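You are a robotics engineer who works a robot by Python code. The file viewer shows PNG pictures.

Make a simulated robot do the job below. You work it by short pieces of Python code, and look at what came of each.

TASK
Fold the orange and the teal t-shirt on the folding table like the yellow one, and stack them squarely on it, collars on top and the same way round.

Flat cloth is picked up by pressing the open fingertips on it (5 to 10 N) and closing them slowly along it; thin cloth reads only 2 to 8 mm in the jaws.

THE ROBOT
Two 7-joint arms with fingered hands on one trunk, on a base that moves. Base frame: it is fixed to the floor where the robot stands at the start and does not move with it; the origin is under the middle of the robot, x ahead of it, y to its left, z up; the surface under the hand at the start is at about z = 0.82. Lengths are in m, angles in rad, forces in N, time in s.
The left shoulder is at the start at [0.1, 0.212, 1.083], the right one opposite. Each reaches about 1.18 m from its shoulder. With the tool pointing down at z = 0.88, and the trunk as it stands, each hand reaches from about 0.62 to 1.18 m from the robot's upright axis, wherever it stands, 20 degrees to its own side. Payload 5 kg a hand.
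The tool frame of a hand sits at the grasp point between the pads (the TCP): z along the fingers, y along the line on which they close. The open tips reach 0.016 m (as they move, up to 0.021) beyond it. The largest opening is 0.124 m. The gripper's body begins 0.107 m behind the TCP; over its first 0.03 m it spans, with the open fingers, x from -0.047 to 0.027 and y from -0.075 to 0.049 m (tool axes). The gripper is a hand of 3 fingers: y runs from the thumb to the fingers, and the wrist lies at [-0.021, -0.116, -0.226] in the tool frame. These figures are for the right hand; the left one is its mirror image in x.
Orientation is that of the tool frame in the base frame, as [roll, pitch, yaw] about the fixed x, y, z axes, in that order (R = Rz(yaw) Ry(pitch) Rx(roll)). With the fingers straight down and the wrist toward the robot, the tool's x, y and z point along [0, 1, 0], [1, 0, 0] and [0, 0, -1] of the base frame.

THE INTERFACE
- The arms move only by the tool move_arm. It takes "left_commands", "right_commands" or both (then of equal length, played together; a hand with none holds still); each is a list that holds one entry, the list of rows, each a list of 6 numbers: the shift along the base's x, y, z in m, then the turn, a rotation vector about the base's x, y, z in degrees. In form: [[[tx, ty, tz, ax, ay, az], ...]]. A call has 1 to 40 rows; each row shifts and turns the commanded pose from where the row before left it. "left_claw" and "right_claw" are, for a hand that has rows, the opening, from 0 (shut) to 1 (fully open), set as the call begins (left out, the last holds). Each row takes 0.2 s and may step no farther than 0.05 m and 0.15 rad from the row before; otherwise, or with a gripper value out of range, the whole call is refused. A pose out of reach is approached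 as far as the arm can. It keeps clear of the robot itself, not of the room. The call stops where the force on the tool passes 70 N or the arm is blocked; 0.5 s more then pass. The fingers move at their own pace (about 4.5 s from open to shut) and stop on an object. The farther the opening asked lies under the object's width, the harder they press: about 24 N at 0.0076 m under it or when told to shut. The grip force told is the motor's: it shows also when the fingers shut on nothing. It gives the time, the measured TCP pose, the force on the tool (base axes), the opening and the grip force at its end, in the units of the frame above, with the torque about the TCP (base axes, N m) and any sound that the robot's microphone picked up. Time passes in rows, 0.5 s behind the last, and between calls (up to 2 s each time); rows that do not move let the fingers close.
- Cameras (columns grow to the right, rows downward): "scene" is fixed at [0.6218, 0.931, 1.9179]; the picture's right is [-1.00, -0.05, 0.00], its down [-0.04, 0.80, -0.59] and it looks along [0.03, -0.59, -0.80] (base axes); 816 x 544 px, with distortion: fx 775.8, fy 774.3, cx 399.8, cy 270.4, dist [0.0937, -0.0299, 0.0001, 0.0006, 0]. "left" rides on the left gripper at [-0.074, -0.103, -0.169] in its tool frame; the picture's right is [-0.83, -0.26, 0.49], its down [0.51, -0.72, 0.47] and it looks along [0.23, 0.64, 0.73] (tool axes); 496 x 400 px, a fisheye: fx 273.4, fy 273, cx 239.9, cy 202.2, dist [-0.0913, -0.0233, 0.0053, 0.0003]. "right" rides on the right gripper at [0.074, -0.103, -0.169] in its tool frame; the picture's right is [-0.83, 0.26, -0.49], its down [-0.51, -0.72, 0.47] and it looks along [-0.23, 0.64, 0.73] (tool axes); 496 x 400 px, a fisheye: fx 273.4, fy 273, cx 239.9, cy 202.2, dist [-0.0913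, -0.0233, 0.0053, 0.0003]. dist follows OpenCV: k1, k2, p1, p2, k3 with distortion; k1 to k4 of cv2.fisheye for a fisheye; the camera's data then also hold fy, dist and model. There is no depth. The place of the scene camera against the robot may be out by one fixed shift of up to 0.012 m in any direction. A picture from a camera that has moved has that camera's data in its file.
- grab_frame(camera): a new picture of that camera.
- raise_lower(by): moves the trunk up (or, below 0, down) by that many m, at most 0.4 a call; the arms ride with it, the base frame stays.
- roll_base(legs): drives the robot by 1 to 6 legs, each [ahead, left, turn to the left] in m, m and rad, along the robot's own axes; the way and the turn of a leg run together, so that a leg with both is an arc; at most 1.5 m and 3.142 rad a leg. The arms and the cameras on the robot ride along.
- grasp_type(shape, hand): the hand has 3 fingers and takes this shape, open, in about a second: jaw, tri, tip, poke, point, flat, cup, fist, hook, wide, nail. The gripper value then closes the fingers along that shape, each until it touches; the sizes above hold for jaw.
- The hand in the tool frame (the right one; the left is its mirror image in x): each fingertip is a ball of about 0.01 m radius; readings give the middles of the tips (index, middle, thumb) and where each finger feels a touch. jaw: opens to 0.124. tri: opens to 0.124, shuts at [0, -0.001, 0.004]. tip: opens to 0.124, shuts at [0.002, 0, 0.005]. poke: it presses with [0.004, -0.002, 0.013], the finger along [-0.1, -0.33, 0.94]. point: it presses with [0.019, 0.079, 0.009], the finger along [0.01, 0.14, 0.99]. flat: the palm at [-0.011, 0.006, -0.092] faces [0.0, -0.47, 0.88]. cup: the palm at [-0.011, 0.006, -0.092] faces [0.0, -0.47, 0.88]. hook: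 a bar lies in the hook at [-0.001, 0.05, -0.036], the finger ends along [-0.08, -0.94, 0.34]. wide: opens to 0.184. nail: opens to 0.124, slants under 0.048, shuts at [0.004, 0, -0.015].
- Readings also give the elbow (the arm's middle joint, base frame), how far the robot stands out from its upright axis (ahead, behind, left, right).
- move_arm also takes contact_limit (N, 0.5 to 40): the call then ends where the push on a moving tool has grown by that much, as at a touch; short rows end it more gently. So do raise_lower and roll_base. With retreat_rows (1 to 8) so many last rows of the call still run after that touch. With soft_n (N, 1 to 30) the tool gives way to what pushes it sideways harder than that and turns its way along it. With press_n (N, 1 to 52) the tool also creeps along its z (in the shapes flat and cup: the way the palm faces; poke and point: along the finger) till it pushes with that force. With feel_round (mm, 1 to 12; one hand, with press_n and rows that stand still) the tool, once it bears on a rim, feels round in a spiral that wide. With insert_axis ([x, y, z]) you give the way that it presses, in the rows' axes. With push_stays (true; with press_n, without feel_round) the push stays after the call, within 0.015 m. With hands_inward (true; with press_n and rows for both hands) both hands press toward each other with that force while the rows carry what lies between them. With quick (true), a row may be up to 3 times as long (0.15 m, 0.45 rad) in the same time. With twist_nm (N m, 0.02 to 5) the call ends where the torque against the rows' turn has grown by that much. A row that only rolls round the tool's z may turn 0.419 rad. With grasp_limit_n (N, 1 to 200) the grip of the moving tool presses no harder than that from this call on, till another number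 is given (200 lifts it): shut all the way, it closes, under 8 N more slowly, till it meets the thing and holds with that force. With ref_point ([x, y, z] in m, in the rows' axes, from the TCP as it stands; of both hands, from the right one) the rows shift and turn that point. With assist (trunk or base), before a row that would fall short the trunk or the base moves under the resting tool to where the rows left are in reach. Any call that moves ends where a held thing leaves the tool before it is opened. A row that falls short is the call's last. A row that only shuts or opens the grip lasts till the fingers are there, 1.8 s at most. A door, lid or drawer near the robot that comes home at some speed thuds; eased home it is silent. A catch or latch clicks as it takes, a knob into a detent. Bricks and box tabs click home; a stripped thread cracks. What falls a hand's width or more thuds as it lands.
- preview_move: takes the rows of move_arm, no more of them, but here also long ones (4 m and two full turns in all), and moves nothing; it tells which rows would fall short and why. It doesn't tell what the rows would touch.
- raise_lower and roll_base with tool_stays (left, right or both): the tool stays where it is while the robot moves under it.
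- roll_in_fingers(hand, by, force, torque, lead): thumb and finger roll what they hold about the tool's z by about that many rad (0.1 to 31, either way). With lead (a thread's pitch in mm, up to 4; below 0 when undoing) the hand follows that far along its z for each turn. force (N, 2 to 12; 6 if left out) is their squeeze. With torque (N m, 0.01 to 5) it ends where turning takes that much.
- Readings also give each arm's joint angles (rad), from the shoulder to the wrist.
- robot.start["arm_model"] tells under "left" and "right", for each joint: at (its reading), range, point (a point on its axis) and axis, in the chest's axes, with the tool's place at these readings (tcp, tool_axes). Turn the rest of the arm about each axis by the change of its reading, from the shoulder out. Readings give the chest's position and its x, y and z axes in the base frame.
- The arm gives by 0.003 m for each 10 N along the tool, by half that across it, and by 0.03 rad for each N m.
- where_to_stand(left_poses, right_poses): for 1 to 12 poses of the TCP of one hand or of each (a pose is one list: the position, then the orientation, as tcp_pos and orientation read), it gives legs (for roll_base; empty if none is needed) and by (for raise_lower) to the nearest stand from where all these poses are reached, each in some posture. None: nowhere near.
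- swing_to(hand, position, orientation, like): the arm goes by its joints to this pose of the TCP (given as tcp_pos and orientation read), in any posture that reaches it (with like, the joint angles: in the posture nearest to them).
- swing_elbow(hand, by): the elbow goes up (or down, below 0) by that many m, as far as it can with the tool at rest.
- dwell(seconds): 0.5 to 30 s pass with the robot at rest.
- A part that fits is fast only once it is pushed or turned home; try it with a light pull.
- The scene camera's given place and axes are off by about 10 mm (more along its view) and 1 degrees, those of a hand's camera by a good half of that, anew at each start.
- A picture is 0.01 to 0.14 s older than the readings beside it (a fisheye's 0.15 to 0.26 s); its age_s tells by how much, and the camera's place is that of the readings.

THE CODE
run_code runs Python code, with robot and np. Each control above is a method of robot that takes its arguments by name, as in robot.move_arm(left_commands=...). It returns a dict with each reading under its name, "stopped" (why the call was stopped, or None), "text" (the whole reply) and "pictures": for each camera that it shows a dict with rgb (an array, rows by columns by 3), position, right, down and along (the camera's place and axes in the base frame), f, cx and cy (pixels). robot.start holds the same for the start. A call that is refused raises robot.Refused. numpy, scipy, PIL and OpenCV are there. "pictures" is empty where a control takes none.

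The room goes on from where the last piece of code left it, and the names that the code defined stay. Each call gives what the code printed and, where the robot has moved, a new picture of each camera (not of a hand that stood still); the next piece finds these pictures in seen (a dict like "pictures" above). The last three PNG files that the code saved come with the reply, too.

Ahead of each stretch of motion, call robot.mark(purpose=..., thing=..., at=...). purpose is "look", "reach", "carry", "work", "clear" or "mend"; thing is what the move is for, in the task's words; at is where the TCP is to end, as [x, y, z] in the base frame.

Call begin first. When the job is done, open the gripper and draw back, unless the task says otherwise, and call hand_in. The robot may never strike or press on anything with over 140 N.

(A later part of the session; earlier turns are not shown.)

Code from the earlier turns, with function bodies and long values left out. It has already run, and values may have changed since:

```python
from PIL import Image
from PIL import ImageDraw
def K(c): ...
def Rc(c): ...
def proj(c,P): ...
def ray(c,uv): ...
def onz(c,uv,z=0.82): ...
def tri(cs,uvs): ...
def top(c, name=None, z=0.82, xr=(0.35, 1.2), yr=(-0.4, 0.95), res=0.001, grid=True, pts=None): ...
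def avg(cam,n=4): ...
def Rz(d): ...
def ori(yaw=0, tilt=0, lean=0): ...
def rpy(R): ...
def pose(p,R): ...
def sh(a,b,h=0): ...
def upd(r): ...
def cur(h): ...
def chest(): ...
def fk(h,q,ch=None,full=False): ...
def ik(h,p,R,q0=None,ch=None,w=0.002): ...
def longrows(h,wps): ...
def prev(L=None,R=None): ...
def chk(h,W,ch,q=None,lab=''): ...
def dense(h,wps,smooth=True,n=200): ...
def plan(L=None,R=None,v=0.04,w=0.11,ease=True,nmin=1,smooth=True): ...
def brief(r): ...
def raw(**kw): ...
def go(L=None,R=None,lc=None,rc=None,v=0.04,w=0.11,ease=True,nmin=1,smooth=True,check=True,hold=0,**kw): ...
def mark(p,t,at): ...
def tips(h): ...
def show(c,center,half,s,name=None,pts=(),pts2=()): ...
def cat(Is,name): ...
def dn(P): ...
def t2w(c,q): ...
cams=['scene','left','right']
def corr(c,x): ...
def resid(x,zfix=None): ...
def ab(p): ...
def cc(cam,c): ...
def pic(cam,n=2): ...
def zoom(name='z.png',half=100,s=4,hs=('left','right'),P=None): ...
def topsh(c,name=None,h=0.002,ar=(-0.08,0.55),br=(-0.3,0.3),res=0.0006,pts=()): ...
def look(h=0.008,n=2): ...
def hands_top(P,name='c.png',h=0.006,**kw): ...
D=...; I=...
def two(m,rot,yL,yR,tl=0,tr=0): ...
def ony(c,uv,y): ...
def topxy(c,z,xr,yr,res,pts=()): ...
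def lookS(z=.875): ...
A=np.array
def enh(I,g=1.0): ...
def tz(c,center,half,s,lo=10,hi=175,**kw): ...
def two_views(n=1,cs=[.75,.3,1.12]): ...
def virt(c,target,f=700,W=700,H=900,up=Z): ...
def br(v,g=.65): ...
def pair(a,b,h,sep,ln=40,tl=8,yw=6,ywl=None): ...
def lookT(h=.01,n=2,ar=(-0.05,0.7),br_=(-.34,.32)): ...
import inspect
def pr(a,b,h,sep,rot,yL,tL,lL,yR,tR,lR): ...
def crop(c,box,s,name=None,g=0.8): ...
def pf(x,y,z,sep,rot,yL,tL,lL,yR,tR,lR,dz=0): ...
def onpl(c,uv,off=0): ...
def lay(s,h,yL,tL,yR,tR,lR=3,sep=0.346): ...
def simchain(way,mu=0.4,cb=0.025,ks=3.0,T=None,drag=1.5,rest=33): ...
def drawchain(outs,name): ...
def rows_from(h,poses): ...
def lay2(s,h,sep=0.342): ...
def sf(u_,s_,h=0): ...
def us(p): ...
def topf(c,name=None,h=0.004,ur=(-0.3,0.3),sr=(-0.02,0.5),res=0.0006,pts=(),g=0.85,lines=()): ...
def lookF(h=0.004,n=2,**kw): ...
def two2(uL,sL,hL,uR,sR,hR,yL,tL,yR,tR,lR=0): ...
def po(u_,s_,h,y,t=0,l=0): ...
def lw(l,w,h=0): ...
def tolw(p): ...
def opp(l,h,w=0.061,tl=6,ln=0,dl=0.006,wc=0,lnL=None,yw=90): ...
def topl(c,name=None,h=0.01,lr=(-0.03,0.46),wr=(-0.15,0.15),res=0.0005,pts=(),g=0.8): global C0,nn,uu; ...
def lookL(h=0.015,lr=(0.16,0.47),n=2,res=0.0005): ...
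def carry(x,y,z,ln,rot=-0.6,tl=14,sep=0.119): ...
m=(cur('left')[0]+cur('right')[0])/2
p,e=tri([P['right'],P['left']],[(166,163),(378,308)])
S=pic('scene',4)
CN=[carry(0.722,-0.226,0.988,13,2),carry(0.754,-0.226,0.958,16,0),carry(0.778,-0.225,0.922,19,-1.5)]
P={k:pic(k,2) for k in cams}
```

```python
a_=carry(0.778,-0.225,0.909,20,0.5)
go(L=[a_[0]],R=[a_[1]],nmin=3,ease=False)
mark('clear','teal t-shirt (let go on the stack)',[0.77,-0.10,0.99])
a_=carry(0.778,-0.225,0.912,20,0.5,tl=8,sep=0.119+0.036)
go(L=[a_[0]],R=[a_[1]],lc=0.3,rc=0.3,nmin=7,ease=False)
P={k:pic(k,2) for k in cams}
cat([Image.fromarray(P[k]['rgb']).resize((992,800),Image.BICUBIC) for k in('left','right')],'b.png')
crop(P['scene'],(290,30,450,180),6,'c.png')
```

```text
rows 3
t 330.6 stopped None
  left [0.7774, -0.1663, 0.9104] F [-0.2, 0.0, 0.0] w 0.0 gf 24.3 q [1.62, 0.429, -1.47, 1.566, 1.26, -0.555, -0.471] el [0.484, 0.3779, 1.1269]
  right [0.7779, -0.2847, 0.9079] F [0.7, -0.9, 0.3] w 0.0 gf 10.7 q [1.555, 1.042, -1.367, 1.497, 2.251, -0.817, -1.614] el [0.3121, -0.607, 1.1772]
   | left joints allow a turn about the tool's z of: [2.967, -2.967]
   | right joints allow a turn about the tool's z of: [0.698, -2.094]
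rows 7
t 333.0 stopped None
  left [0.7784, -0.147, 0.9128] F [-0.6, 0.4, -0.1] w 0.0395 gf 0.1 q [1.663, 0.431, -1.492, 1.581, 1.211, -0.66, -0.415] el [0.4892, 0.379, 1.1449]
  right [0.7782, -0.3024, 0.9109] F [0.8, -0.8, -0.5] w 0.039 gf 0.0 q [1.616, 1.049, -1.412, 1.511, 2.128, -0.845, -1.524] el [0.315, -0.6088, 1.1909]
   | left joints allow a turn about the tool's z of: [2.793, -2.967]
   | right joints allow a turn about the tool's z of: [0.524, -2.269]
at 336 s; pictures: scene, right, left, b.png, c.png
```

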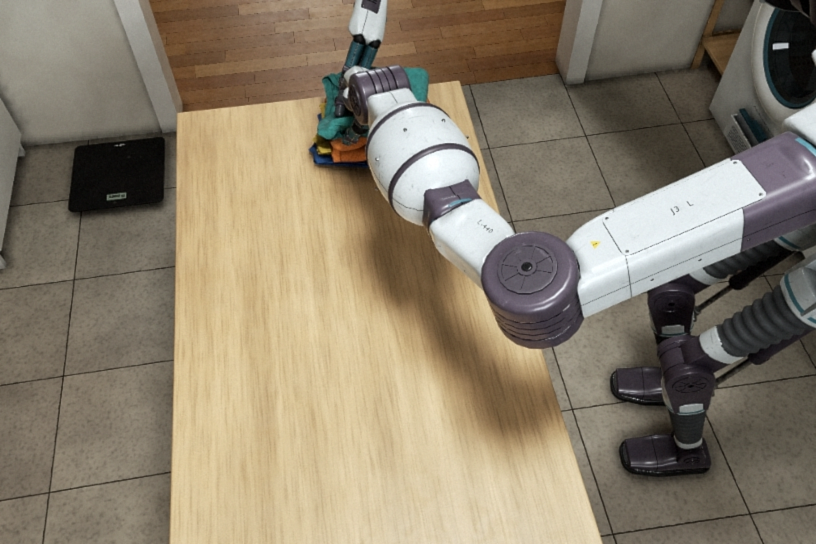

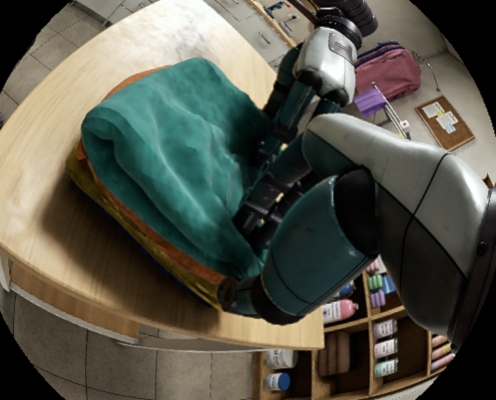

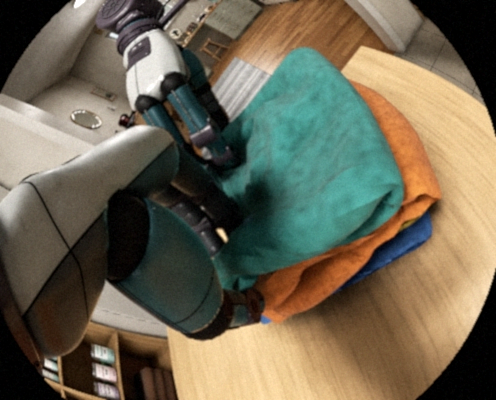

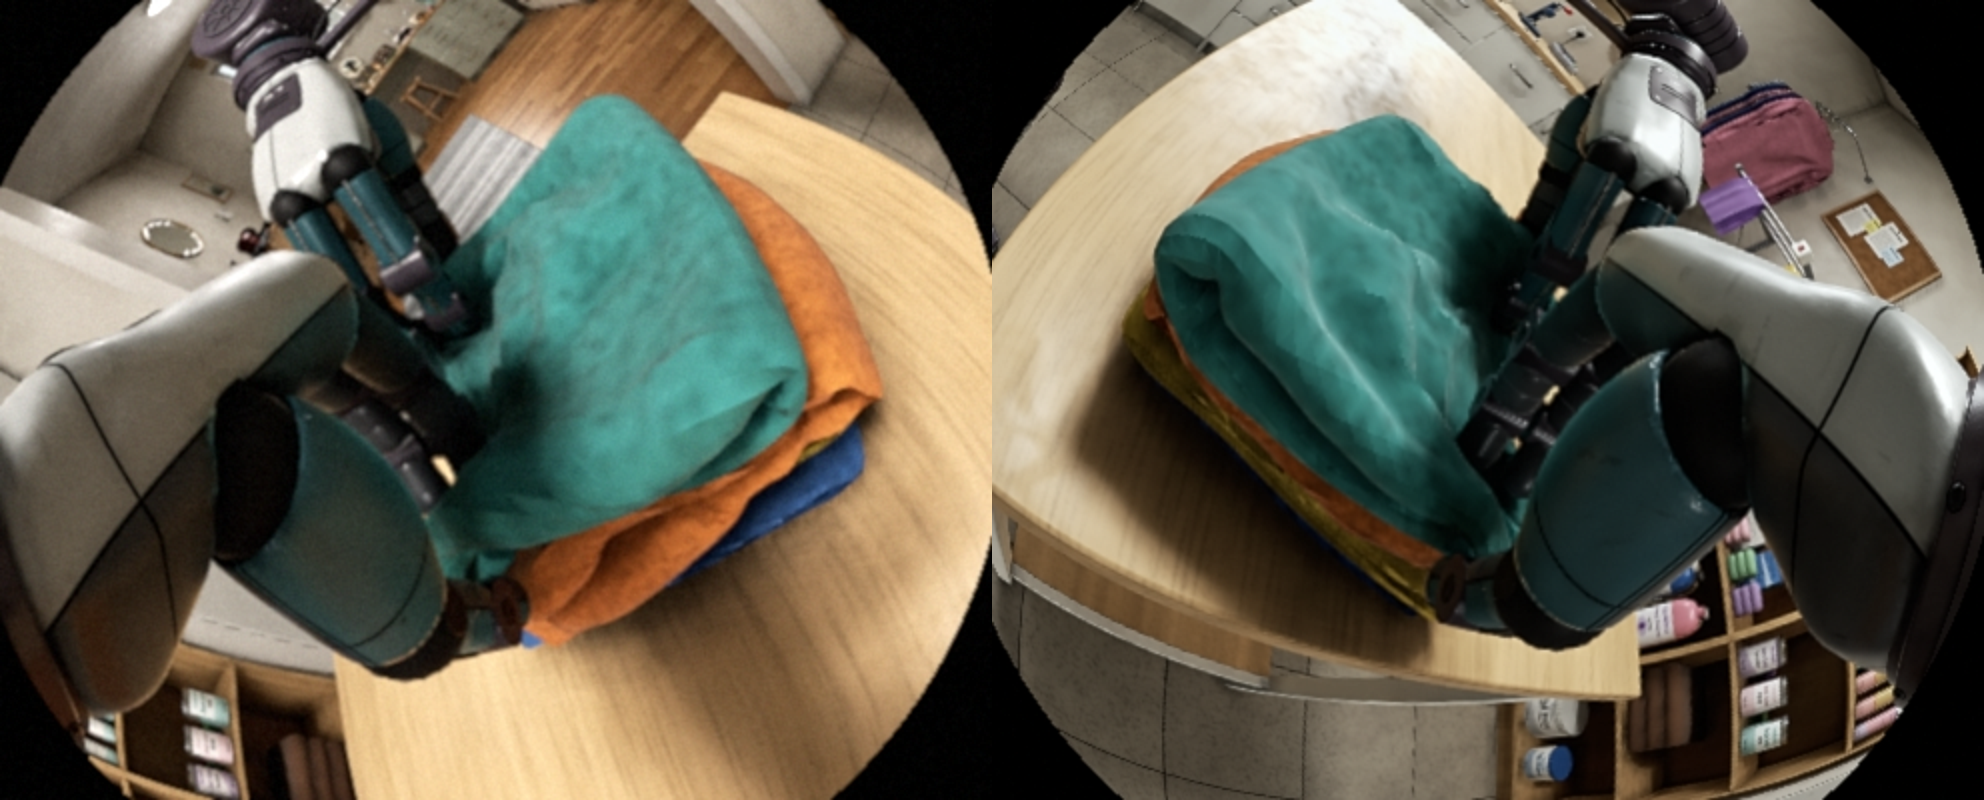

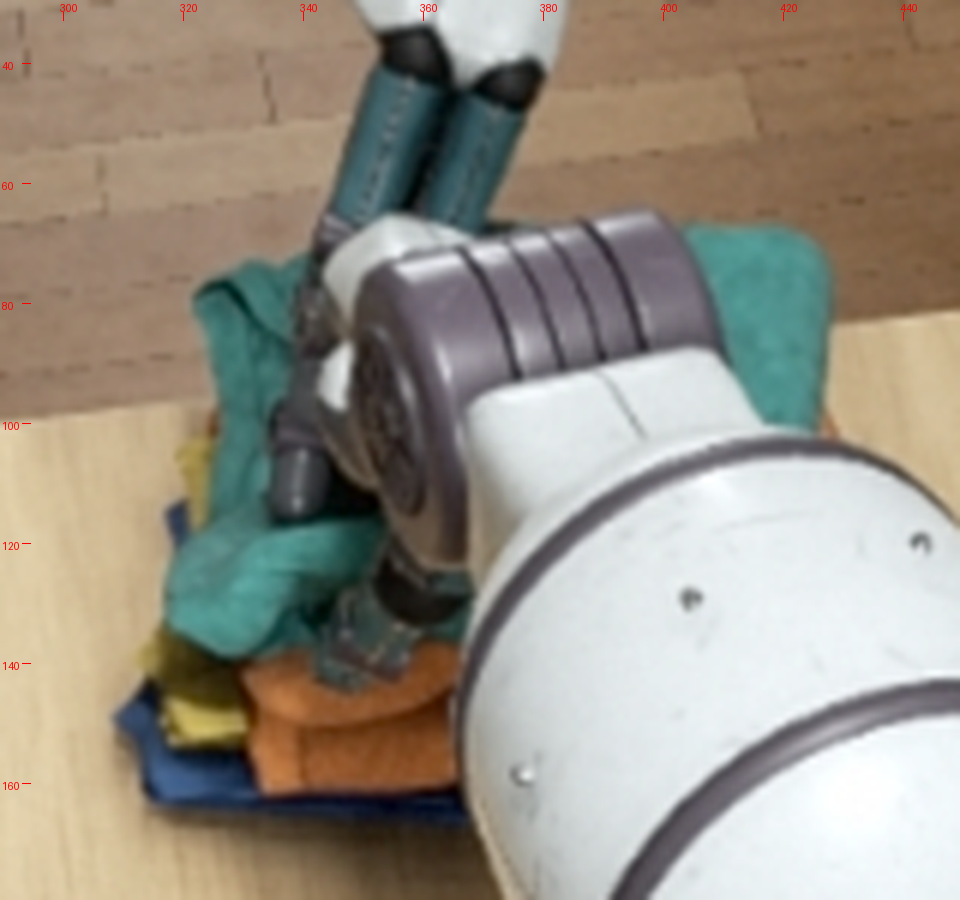

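```python
CN=[carry(0.777,-0.225,0.926,20,0.5,tl=4,sep=0.18),carry(0.77,-0.225,0.965,18,0.5,tl=4,sep=0.22),carry(0.77,-0.225,1.01,12,0.5,tl=4,sep=0.34)]
go(L=[w[0] for w in CN],R=[w[1] for w in CN],v=0.02)
P={k:pic(k,3) for k in cams}
cat([Image.fromarray(P[k]['rgb']).resize((992,800),Image.BICUBIC) for k in('left','right')],'b.png')
crop(P['scene'],(290,30,450,180),6,'c.png')
cat([topxy(P[k],0.9,(.58,.9),(-.36,-.06),.0004) for k in ('left','right')],'a.png')
```

```text
rows 9
t 341.5 stopped None
  left [0.7687, -0.0553, 1.0109] F [-0.2, -0.2, -0.5] w 0.0393 gf 0.0 q [1.792, 0.569, -1.424, 1.637, 1.56, -0.887, -0.571] el [0.4771, 0.4391, 1.2081]
  right [0.7703, -0.3941, 1.0083] F [0.7, -0.5, -0.5] w 0.039 gf 0.0 q [1.782, 1.091, -1.401, 1.396, 2.143, -1.189, -1.461] el [0.31, -0.6201, 1.2371]
   | left joints allow a turn about the tool's z of: [2.618, -3.142]
   | right joints allow a turn about the tool's z of: [3.84, -1.92]
at 341 s; pictures: scene, right, left, b.png, c.png, a.png
```

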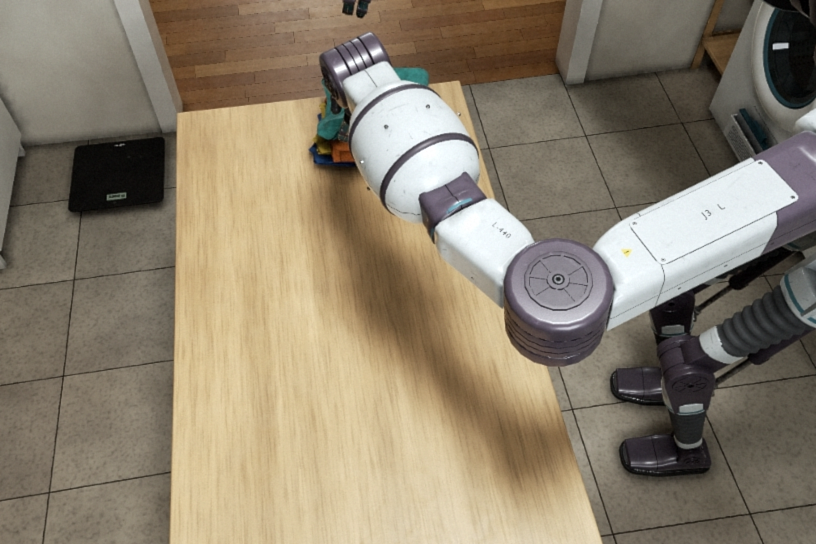

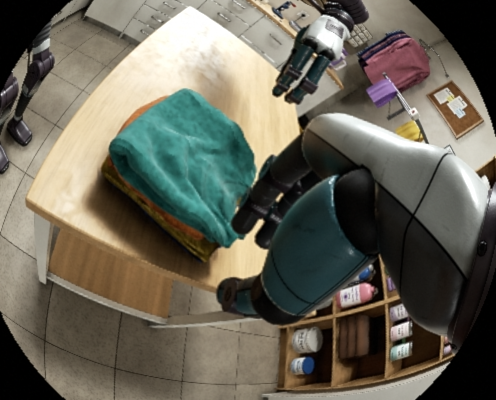

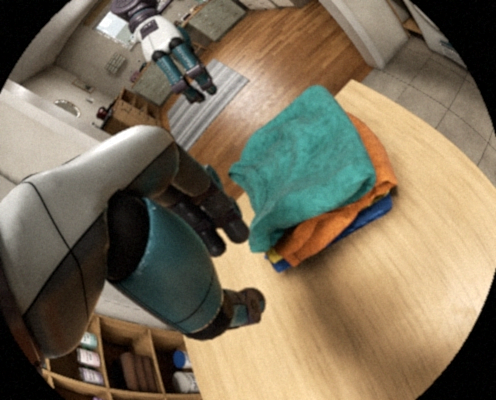

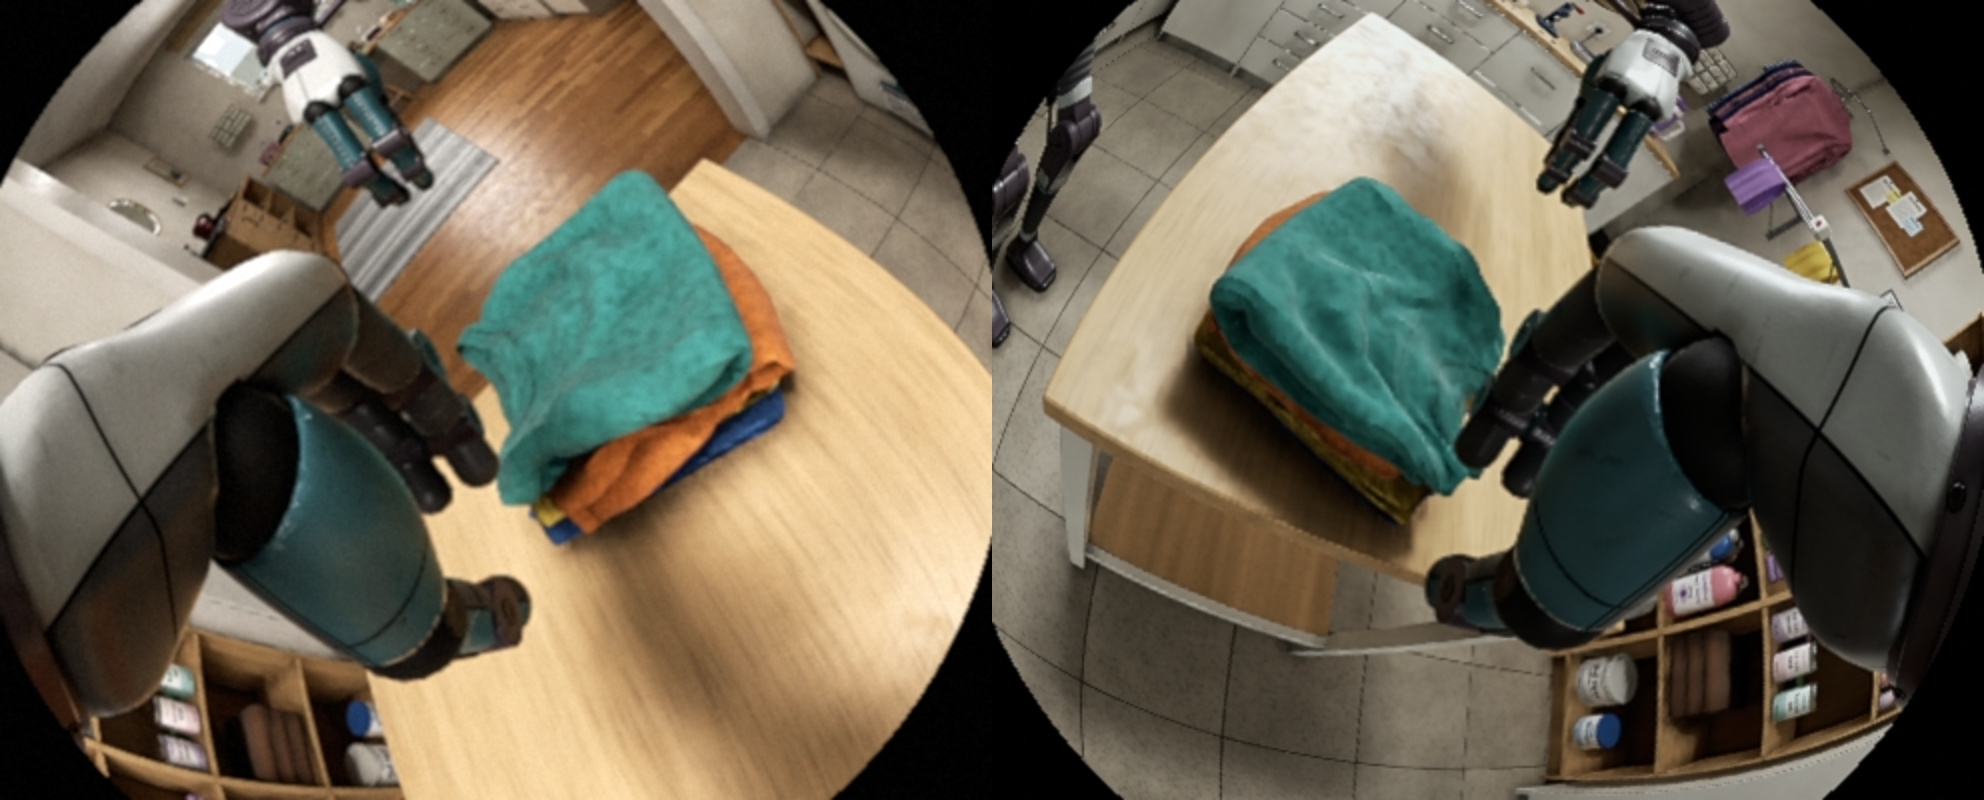

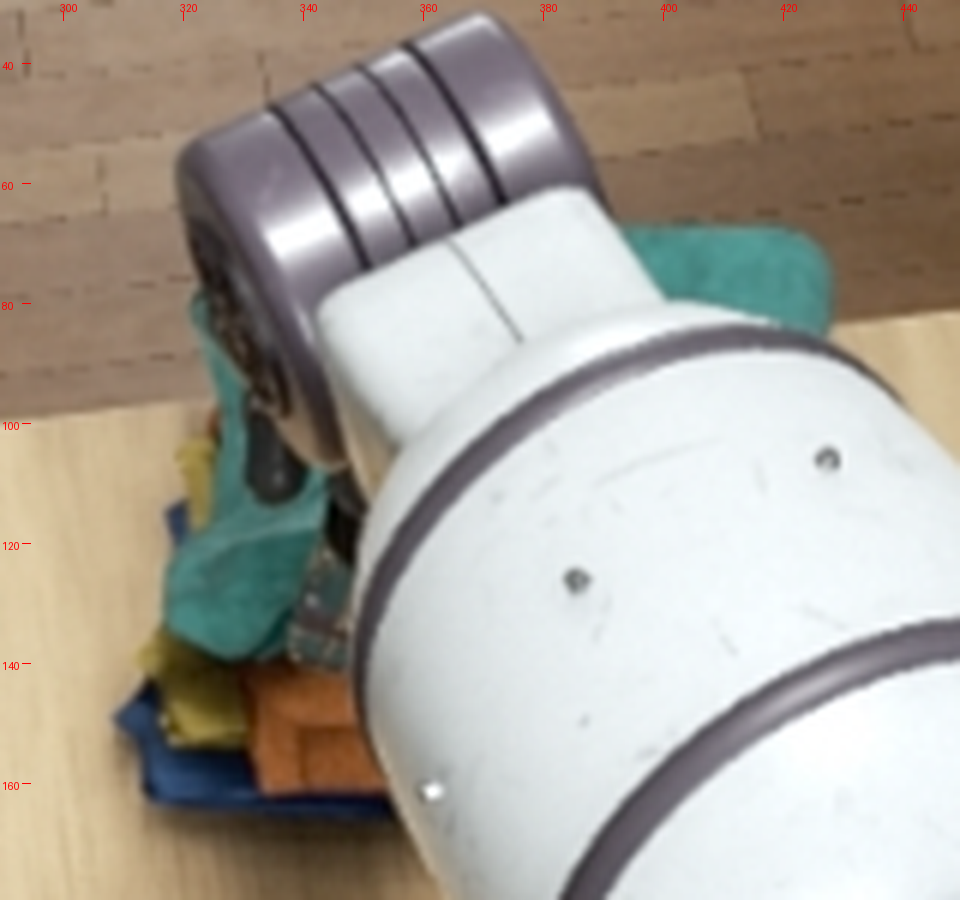

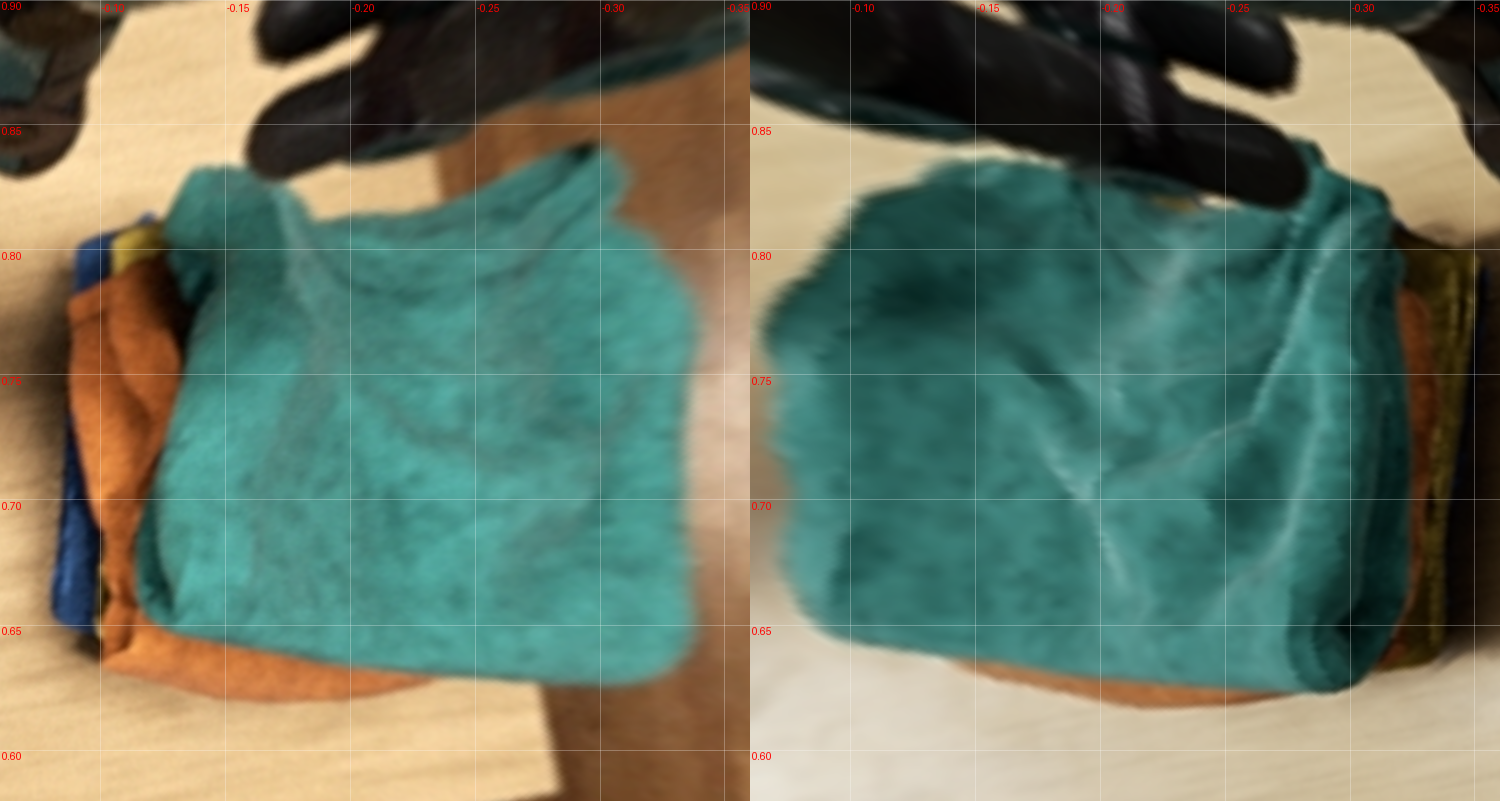

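```python
mark('clear','teal t-shirt (draw back from the stack)',[0.72,0.30,1.04])
go(L=[(A([0.75,0.10,1.04]),ori(-65,4,6)),(A([0.72,0.30,1.04]),ori(-45,4,0))],lc=0.6,v=0.04)
P={k:pic(k,4) for k in cams}
crop(P['scene'],(290,40,460,190),7,'c.png')
cat([topxy(P['scene'],z,(.58,.9),(-.38,-.06),.0005) for z in (0.85,0.88,0.91)],'a.png')
cat([crop(P['left'],(200,60,360,200),6),crop(P['right'],(90,70,280,280),4)],'b.png')
```

```text
rows 12
t 344.4 stopped None
  left [0.7204, 0.3004, 1.0406] F [0.0, -0.4, -0.3] w 0.0715 gf 0.2 q [1.78, 1.192, -1.372, 1.843, 1.621, -0.899, -0.185] el [0.2681, 0.6428, 1.246]
  right [0.7702, -0.3944, 1.0087] F [0.5, -0.4, -0.4] w 0.039 gf 0.1 q [1.799, 1.093, -1.426, 1.396, 2.152, -1.182, -1.464] el [0.31, -0.6201, 1.2411]
   | left joints allow a turn about the tool's z of: [2.967, -2.967]
at 344 s; pictures: scene, left, c.png, a.png, b.png
```

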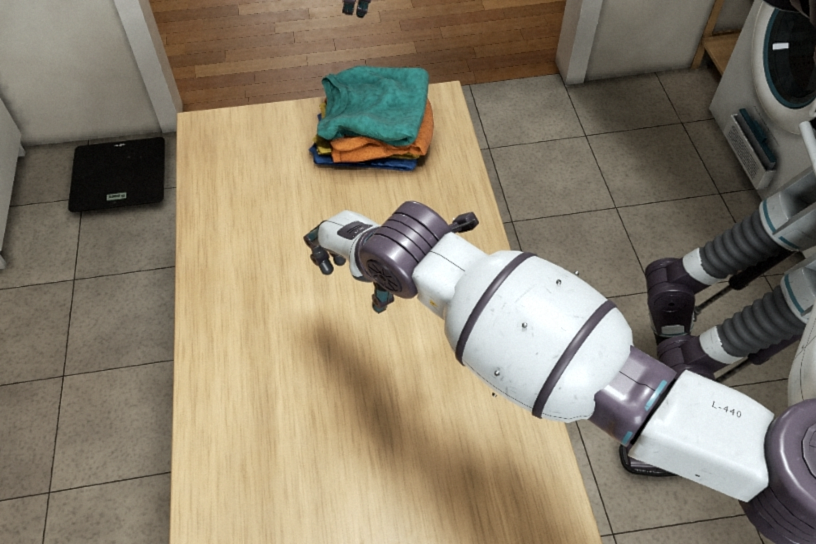

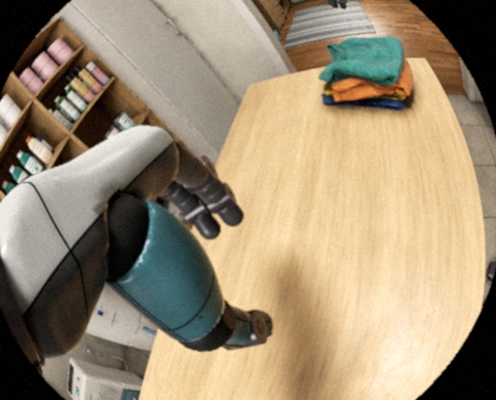

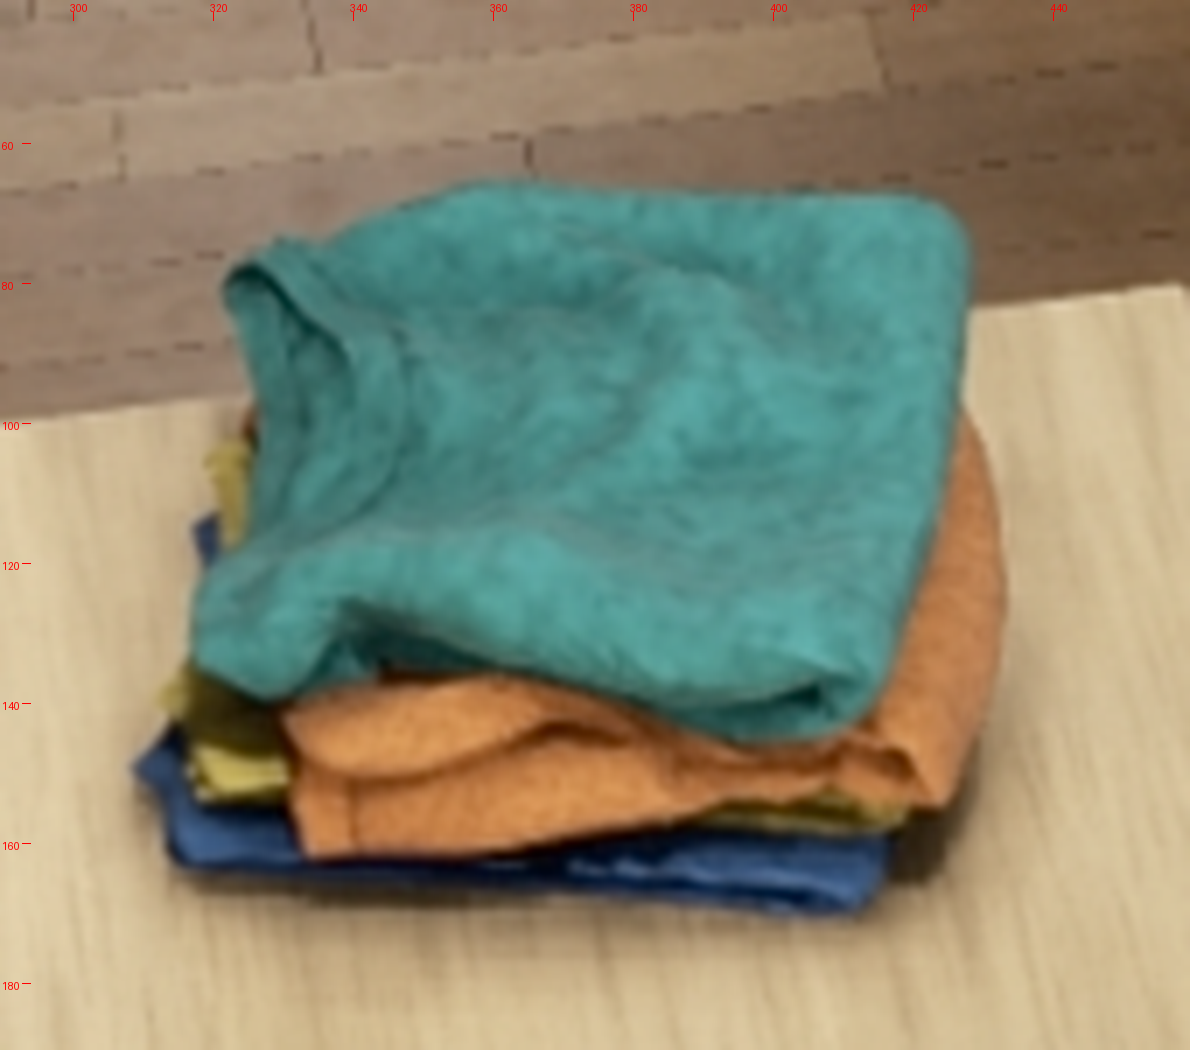

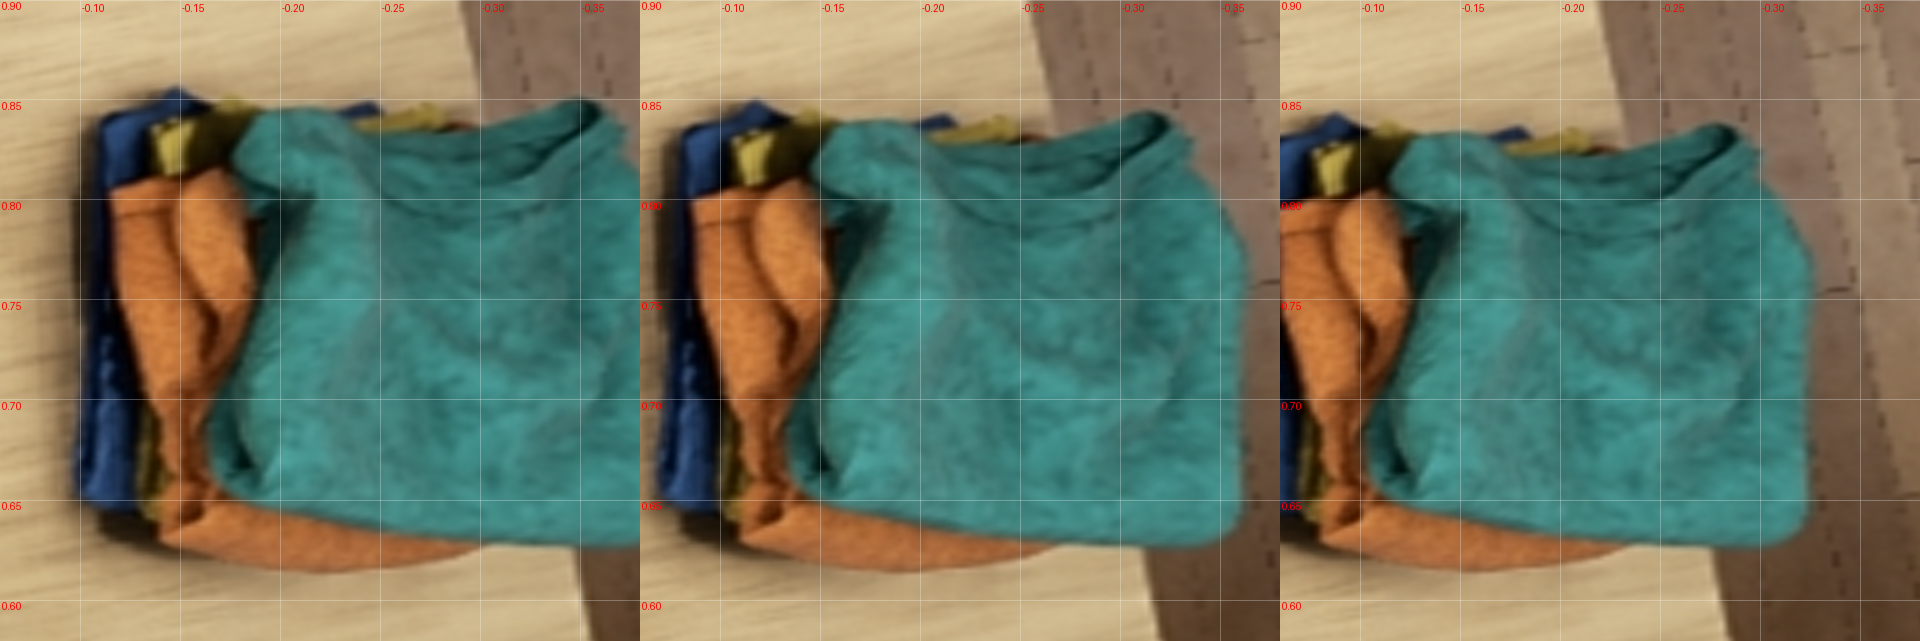

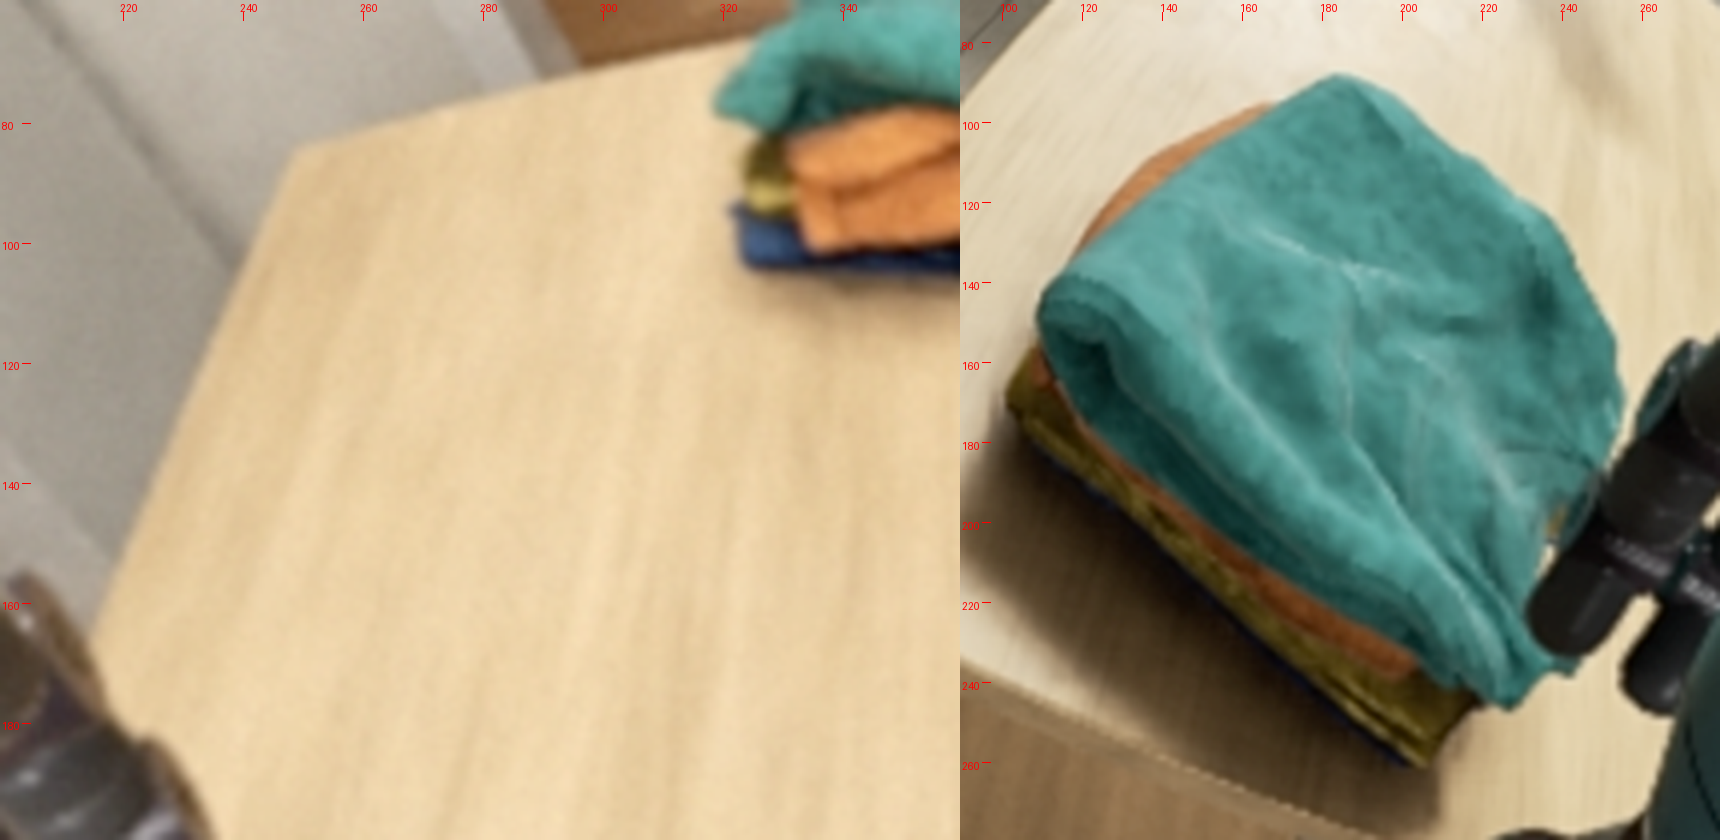

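```python
S,Lc,Rc=P['scene'],P['left'],P['right']
crop(Lc,(305,25,425,120),9,'a.png')
for nme,cs,uv in (('teal near-right roll top',[S,Rc],[(423,70),(116,141)]),('teal near-left top',[S,Rc],[(409,133),(184,90)]),('teal R neck',[S,Rc],[(323,79),(242,237)]),
                  ('teal collar front mid',[S,Rc],[(348,99),(222,190)]),('teal right side hump',[S,Rc],[(360,67),(186,203)])):
    p,e=tri(cs,uv);print(nme,np.round(p,3),e)
vt=virt(Lc,[0.735,-0.21,0.88],f=2200,W=1200,H=700)
I=Image.fromarray(vt['rgb']);D=ImageDraw.Draw(I,'RGBA')
for z in (0.82,0.84,0.86,0.88,0.90,0.92):
    q=proj(vt,np.array([[0.60,-0.12,z],[0.87,-0.12,z]]));D.line([tuple(q[0]),tuple(q[1])],fill=(255,255,255,110));D.text(tuple(q[0]),'%.2f'%z,fill='red')
for z in (0.90,0.92,0.94):
    q=proj(vt,np.array([[0.60,-0.29,z],[0.87,-0.29,z]]));D.line([tuple(q[0]),tuple(q[1])],fill=(255,0,255,110));D.text(tuple(q[1]),'%.2f'%z,fill='magenta')
I.save('b.png')
```

```text
Traceback (most recent call last):
  File "code127", line 5, in <module>
    p,e=tri(cs,uv);print(nme,np.round(p,3),e)
        ~~~^^^^^^^
  File "code2", line 32, in tri
    d=ray(c,uv)[0];M=np.eye(3)-np.outer(d,d);A+=M;b+=M@c['position']
      ~~~^^^^^^
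  File "code2", line 24, in ray
    n=n.reshape(-1,2); d=np.c_[n,np.ones(len(n))]@Rc(c)
                                                  ~~^^^
TypeError: 'dict' object is not callable
at 344 s; pictures: a.png
```

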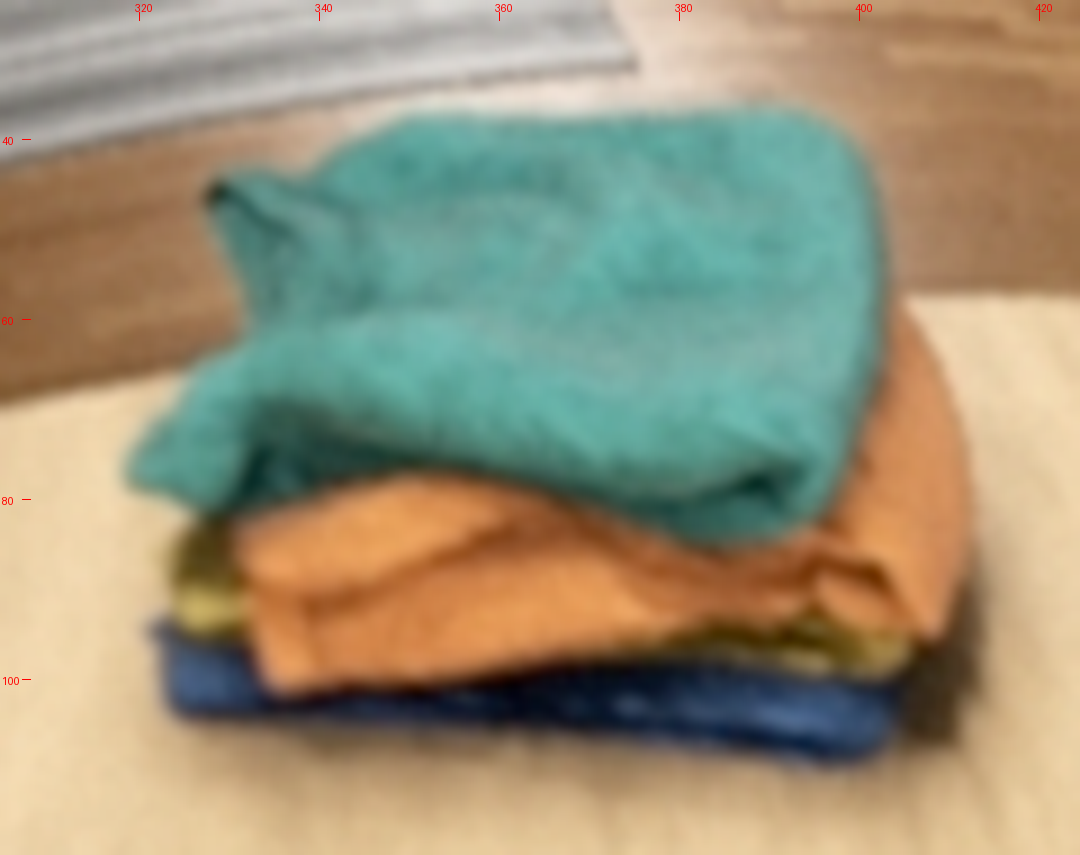

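```python
def Rc(c): return np.array([c['right'],c['down'],c['along']],float)
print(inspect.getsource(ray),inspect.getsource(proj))
cS,cL,cR=P['scene'],P['left'],P['right']
for nme,cs,uv in (('teal near-right roll top',[cS,cR,cL],[(423,70),(116,141),(396,39)]),('teal near-left top',[cS,cR,cL],[(409,133),(184,90),(391,72)]),('teal R neck',[cS,cR,cL],[(323,79),(242,237),(328,46)]),
                  ('teal collar front mid',[cS,cR],[(348,99),(222,190)]),('teal right side hump',[cS,cL],[(358,66),(351,38)]),('teal L shoulder',[cS,cL],[(318,130),(319,77)]),('orange L hem',[cS,cL],[(333,161),(335,101)]),('orange near-left',[cS,cL],[(423,154),(408,95)])):
    p,e=tri(cs,uv);print(nme,np.round(p,3),e)
vt=virt(cL,[0.735,-0.21,0.88],f=2200,W=1200,H=700)
I=Image.fromarray(vt['rgb']);D=ImageDraw.Draw(I,'RGBA')
for z in (0.82,0.84,0.86,0.88,0.90,0.92):
    q=proj(vt,np.array([[0.60,-0.12,z],[0.87,-0.12,z]]));D.line([tuple(q[0]),tuple(q[1])],fill=(255,255,255,110));D.text(tuple(q[0]),'%.2f'%z,fill='red')
for z in (0.90,0.92,0.94):
    q=proj(vt,np.array([[0.60,-0.29,z],[0.87,-0.29,z]]));D.line([tuple(q[0]),tuple(q[1])],fill=(255,0,255,110));D.text(tuple(q[1]),'%.2f'%z,fill='magenta')
I.save('b.png')
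```

```text
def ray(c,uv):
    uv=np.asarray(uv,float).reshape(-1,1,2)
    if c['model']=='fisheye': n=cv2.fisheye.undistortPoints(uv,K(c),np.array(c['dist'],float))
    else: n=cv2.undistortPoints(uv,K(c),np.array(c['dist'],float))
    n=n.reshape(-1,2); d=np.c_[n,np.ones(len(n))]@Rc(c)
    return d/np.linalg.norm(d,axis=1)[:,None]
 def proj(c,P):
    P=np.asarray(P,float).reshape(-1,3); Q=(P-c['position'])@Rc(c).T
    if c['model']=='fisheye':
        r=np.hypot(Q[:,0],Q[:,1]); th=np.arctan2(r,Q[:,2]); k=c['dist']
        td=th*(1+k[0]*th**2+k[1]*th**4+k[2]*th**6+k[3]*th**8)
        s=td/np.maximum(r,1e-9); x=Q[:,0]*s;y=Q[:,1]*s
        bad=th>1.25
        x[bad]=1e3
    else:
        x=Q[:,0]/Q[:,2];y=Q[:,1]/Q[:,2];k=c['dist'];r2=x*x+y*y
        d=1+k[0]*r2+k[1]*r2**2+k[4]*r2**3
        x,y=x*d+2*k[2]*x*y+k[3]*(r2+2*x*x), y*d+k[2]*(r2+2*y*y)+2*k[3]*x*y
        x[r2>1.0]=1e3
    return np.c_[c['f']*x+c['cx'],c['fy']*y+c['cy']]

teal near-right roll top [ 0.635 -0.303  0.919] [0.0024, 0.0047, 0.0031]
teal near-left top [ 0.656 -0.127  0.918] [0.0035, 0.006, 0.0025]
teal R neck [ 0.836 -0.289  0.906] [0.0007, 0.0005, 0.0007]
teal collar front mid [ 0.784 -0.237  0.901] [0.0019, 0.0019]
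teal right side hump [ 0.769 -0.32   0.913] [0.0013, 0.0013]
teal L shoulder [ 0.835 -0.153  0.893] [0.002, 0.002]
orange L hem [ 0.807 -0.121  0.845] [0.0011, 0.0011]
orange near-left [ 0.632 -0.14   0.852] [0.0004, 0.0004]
at 344 s; pictures: b.png
```

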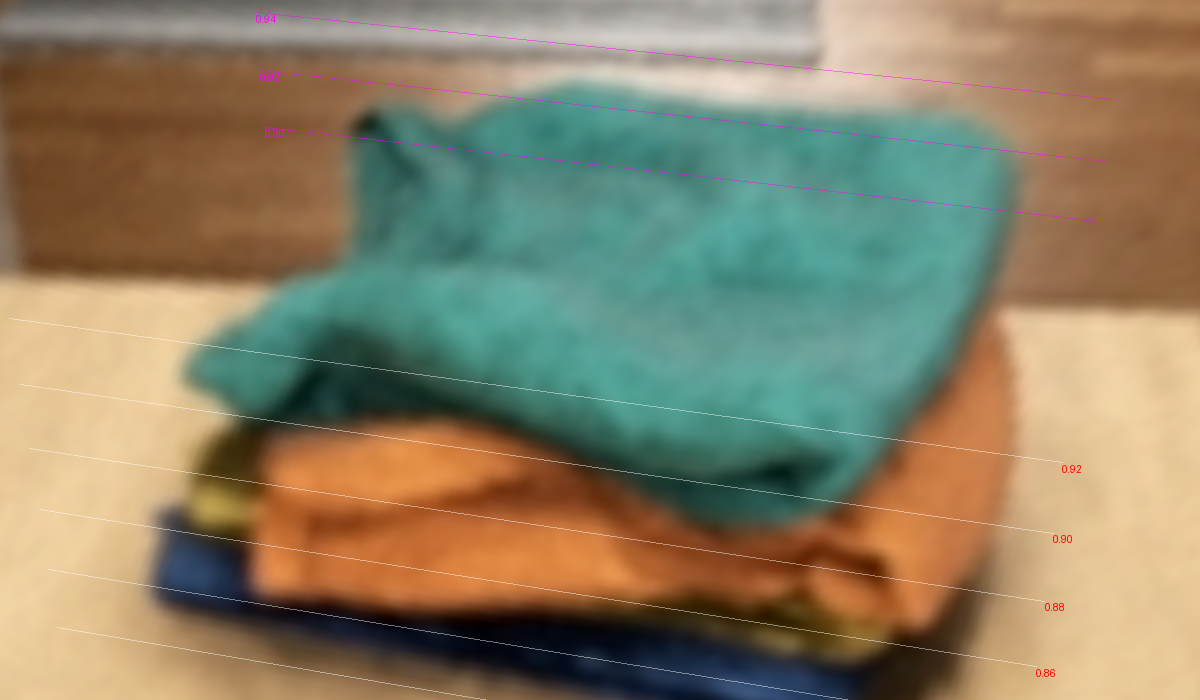

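```python
mark('clear','stack of t-shirts (hands clear)',[0.70,-0.43,1.11])
go(L=[(A([0.68,0.33,1.10]),ori(-35,6,0))],R=[(A([0.70,-0.43,1.11]),ori(62,6,-4))],lc=1.0,rc=1.0,v=0.02)
P={k:pic(k,4) for k in cams}
crop(P['scene'],(290,40,460,190),6,'c.png')
Image.fromarray(P['right']['rgb']).resize((992,800),Image.BICUBIC).save('b.png')
```

```text
rows 9
t 346.7 stopped None
  left [0.6802, 0.33, 1.0995] F [0.2, 0.1, -0.3] w 0.1191 gf 0.1 q [1.819, 1.328, -1.319, 1.993, 1.532, -0.925, 0.059] el [0.2089, 0.668, 1.2661]
  right [0.7002, -0.4302, 1.1096] F [0.7, -0.1, -0.6] w 0.118 gf 0.2 q [1.923, 1.323, -1.415, 1.662, 2.061, -1.091, -0.867] el [0.2129, -0.667, 1.278]
   | left joints allow a turn about the tool's z of: [3.142, -2.967]
   | right joints allow a turn about the tool's z of: [3.491, -2.443]
at 352 s; pictures: scene, right, left, c.png, b.png
```

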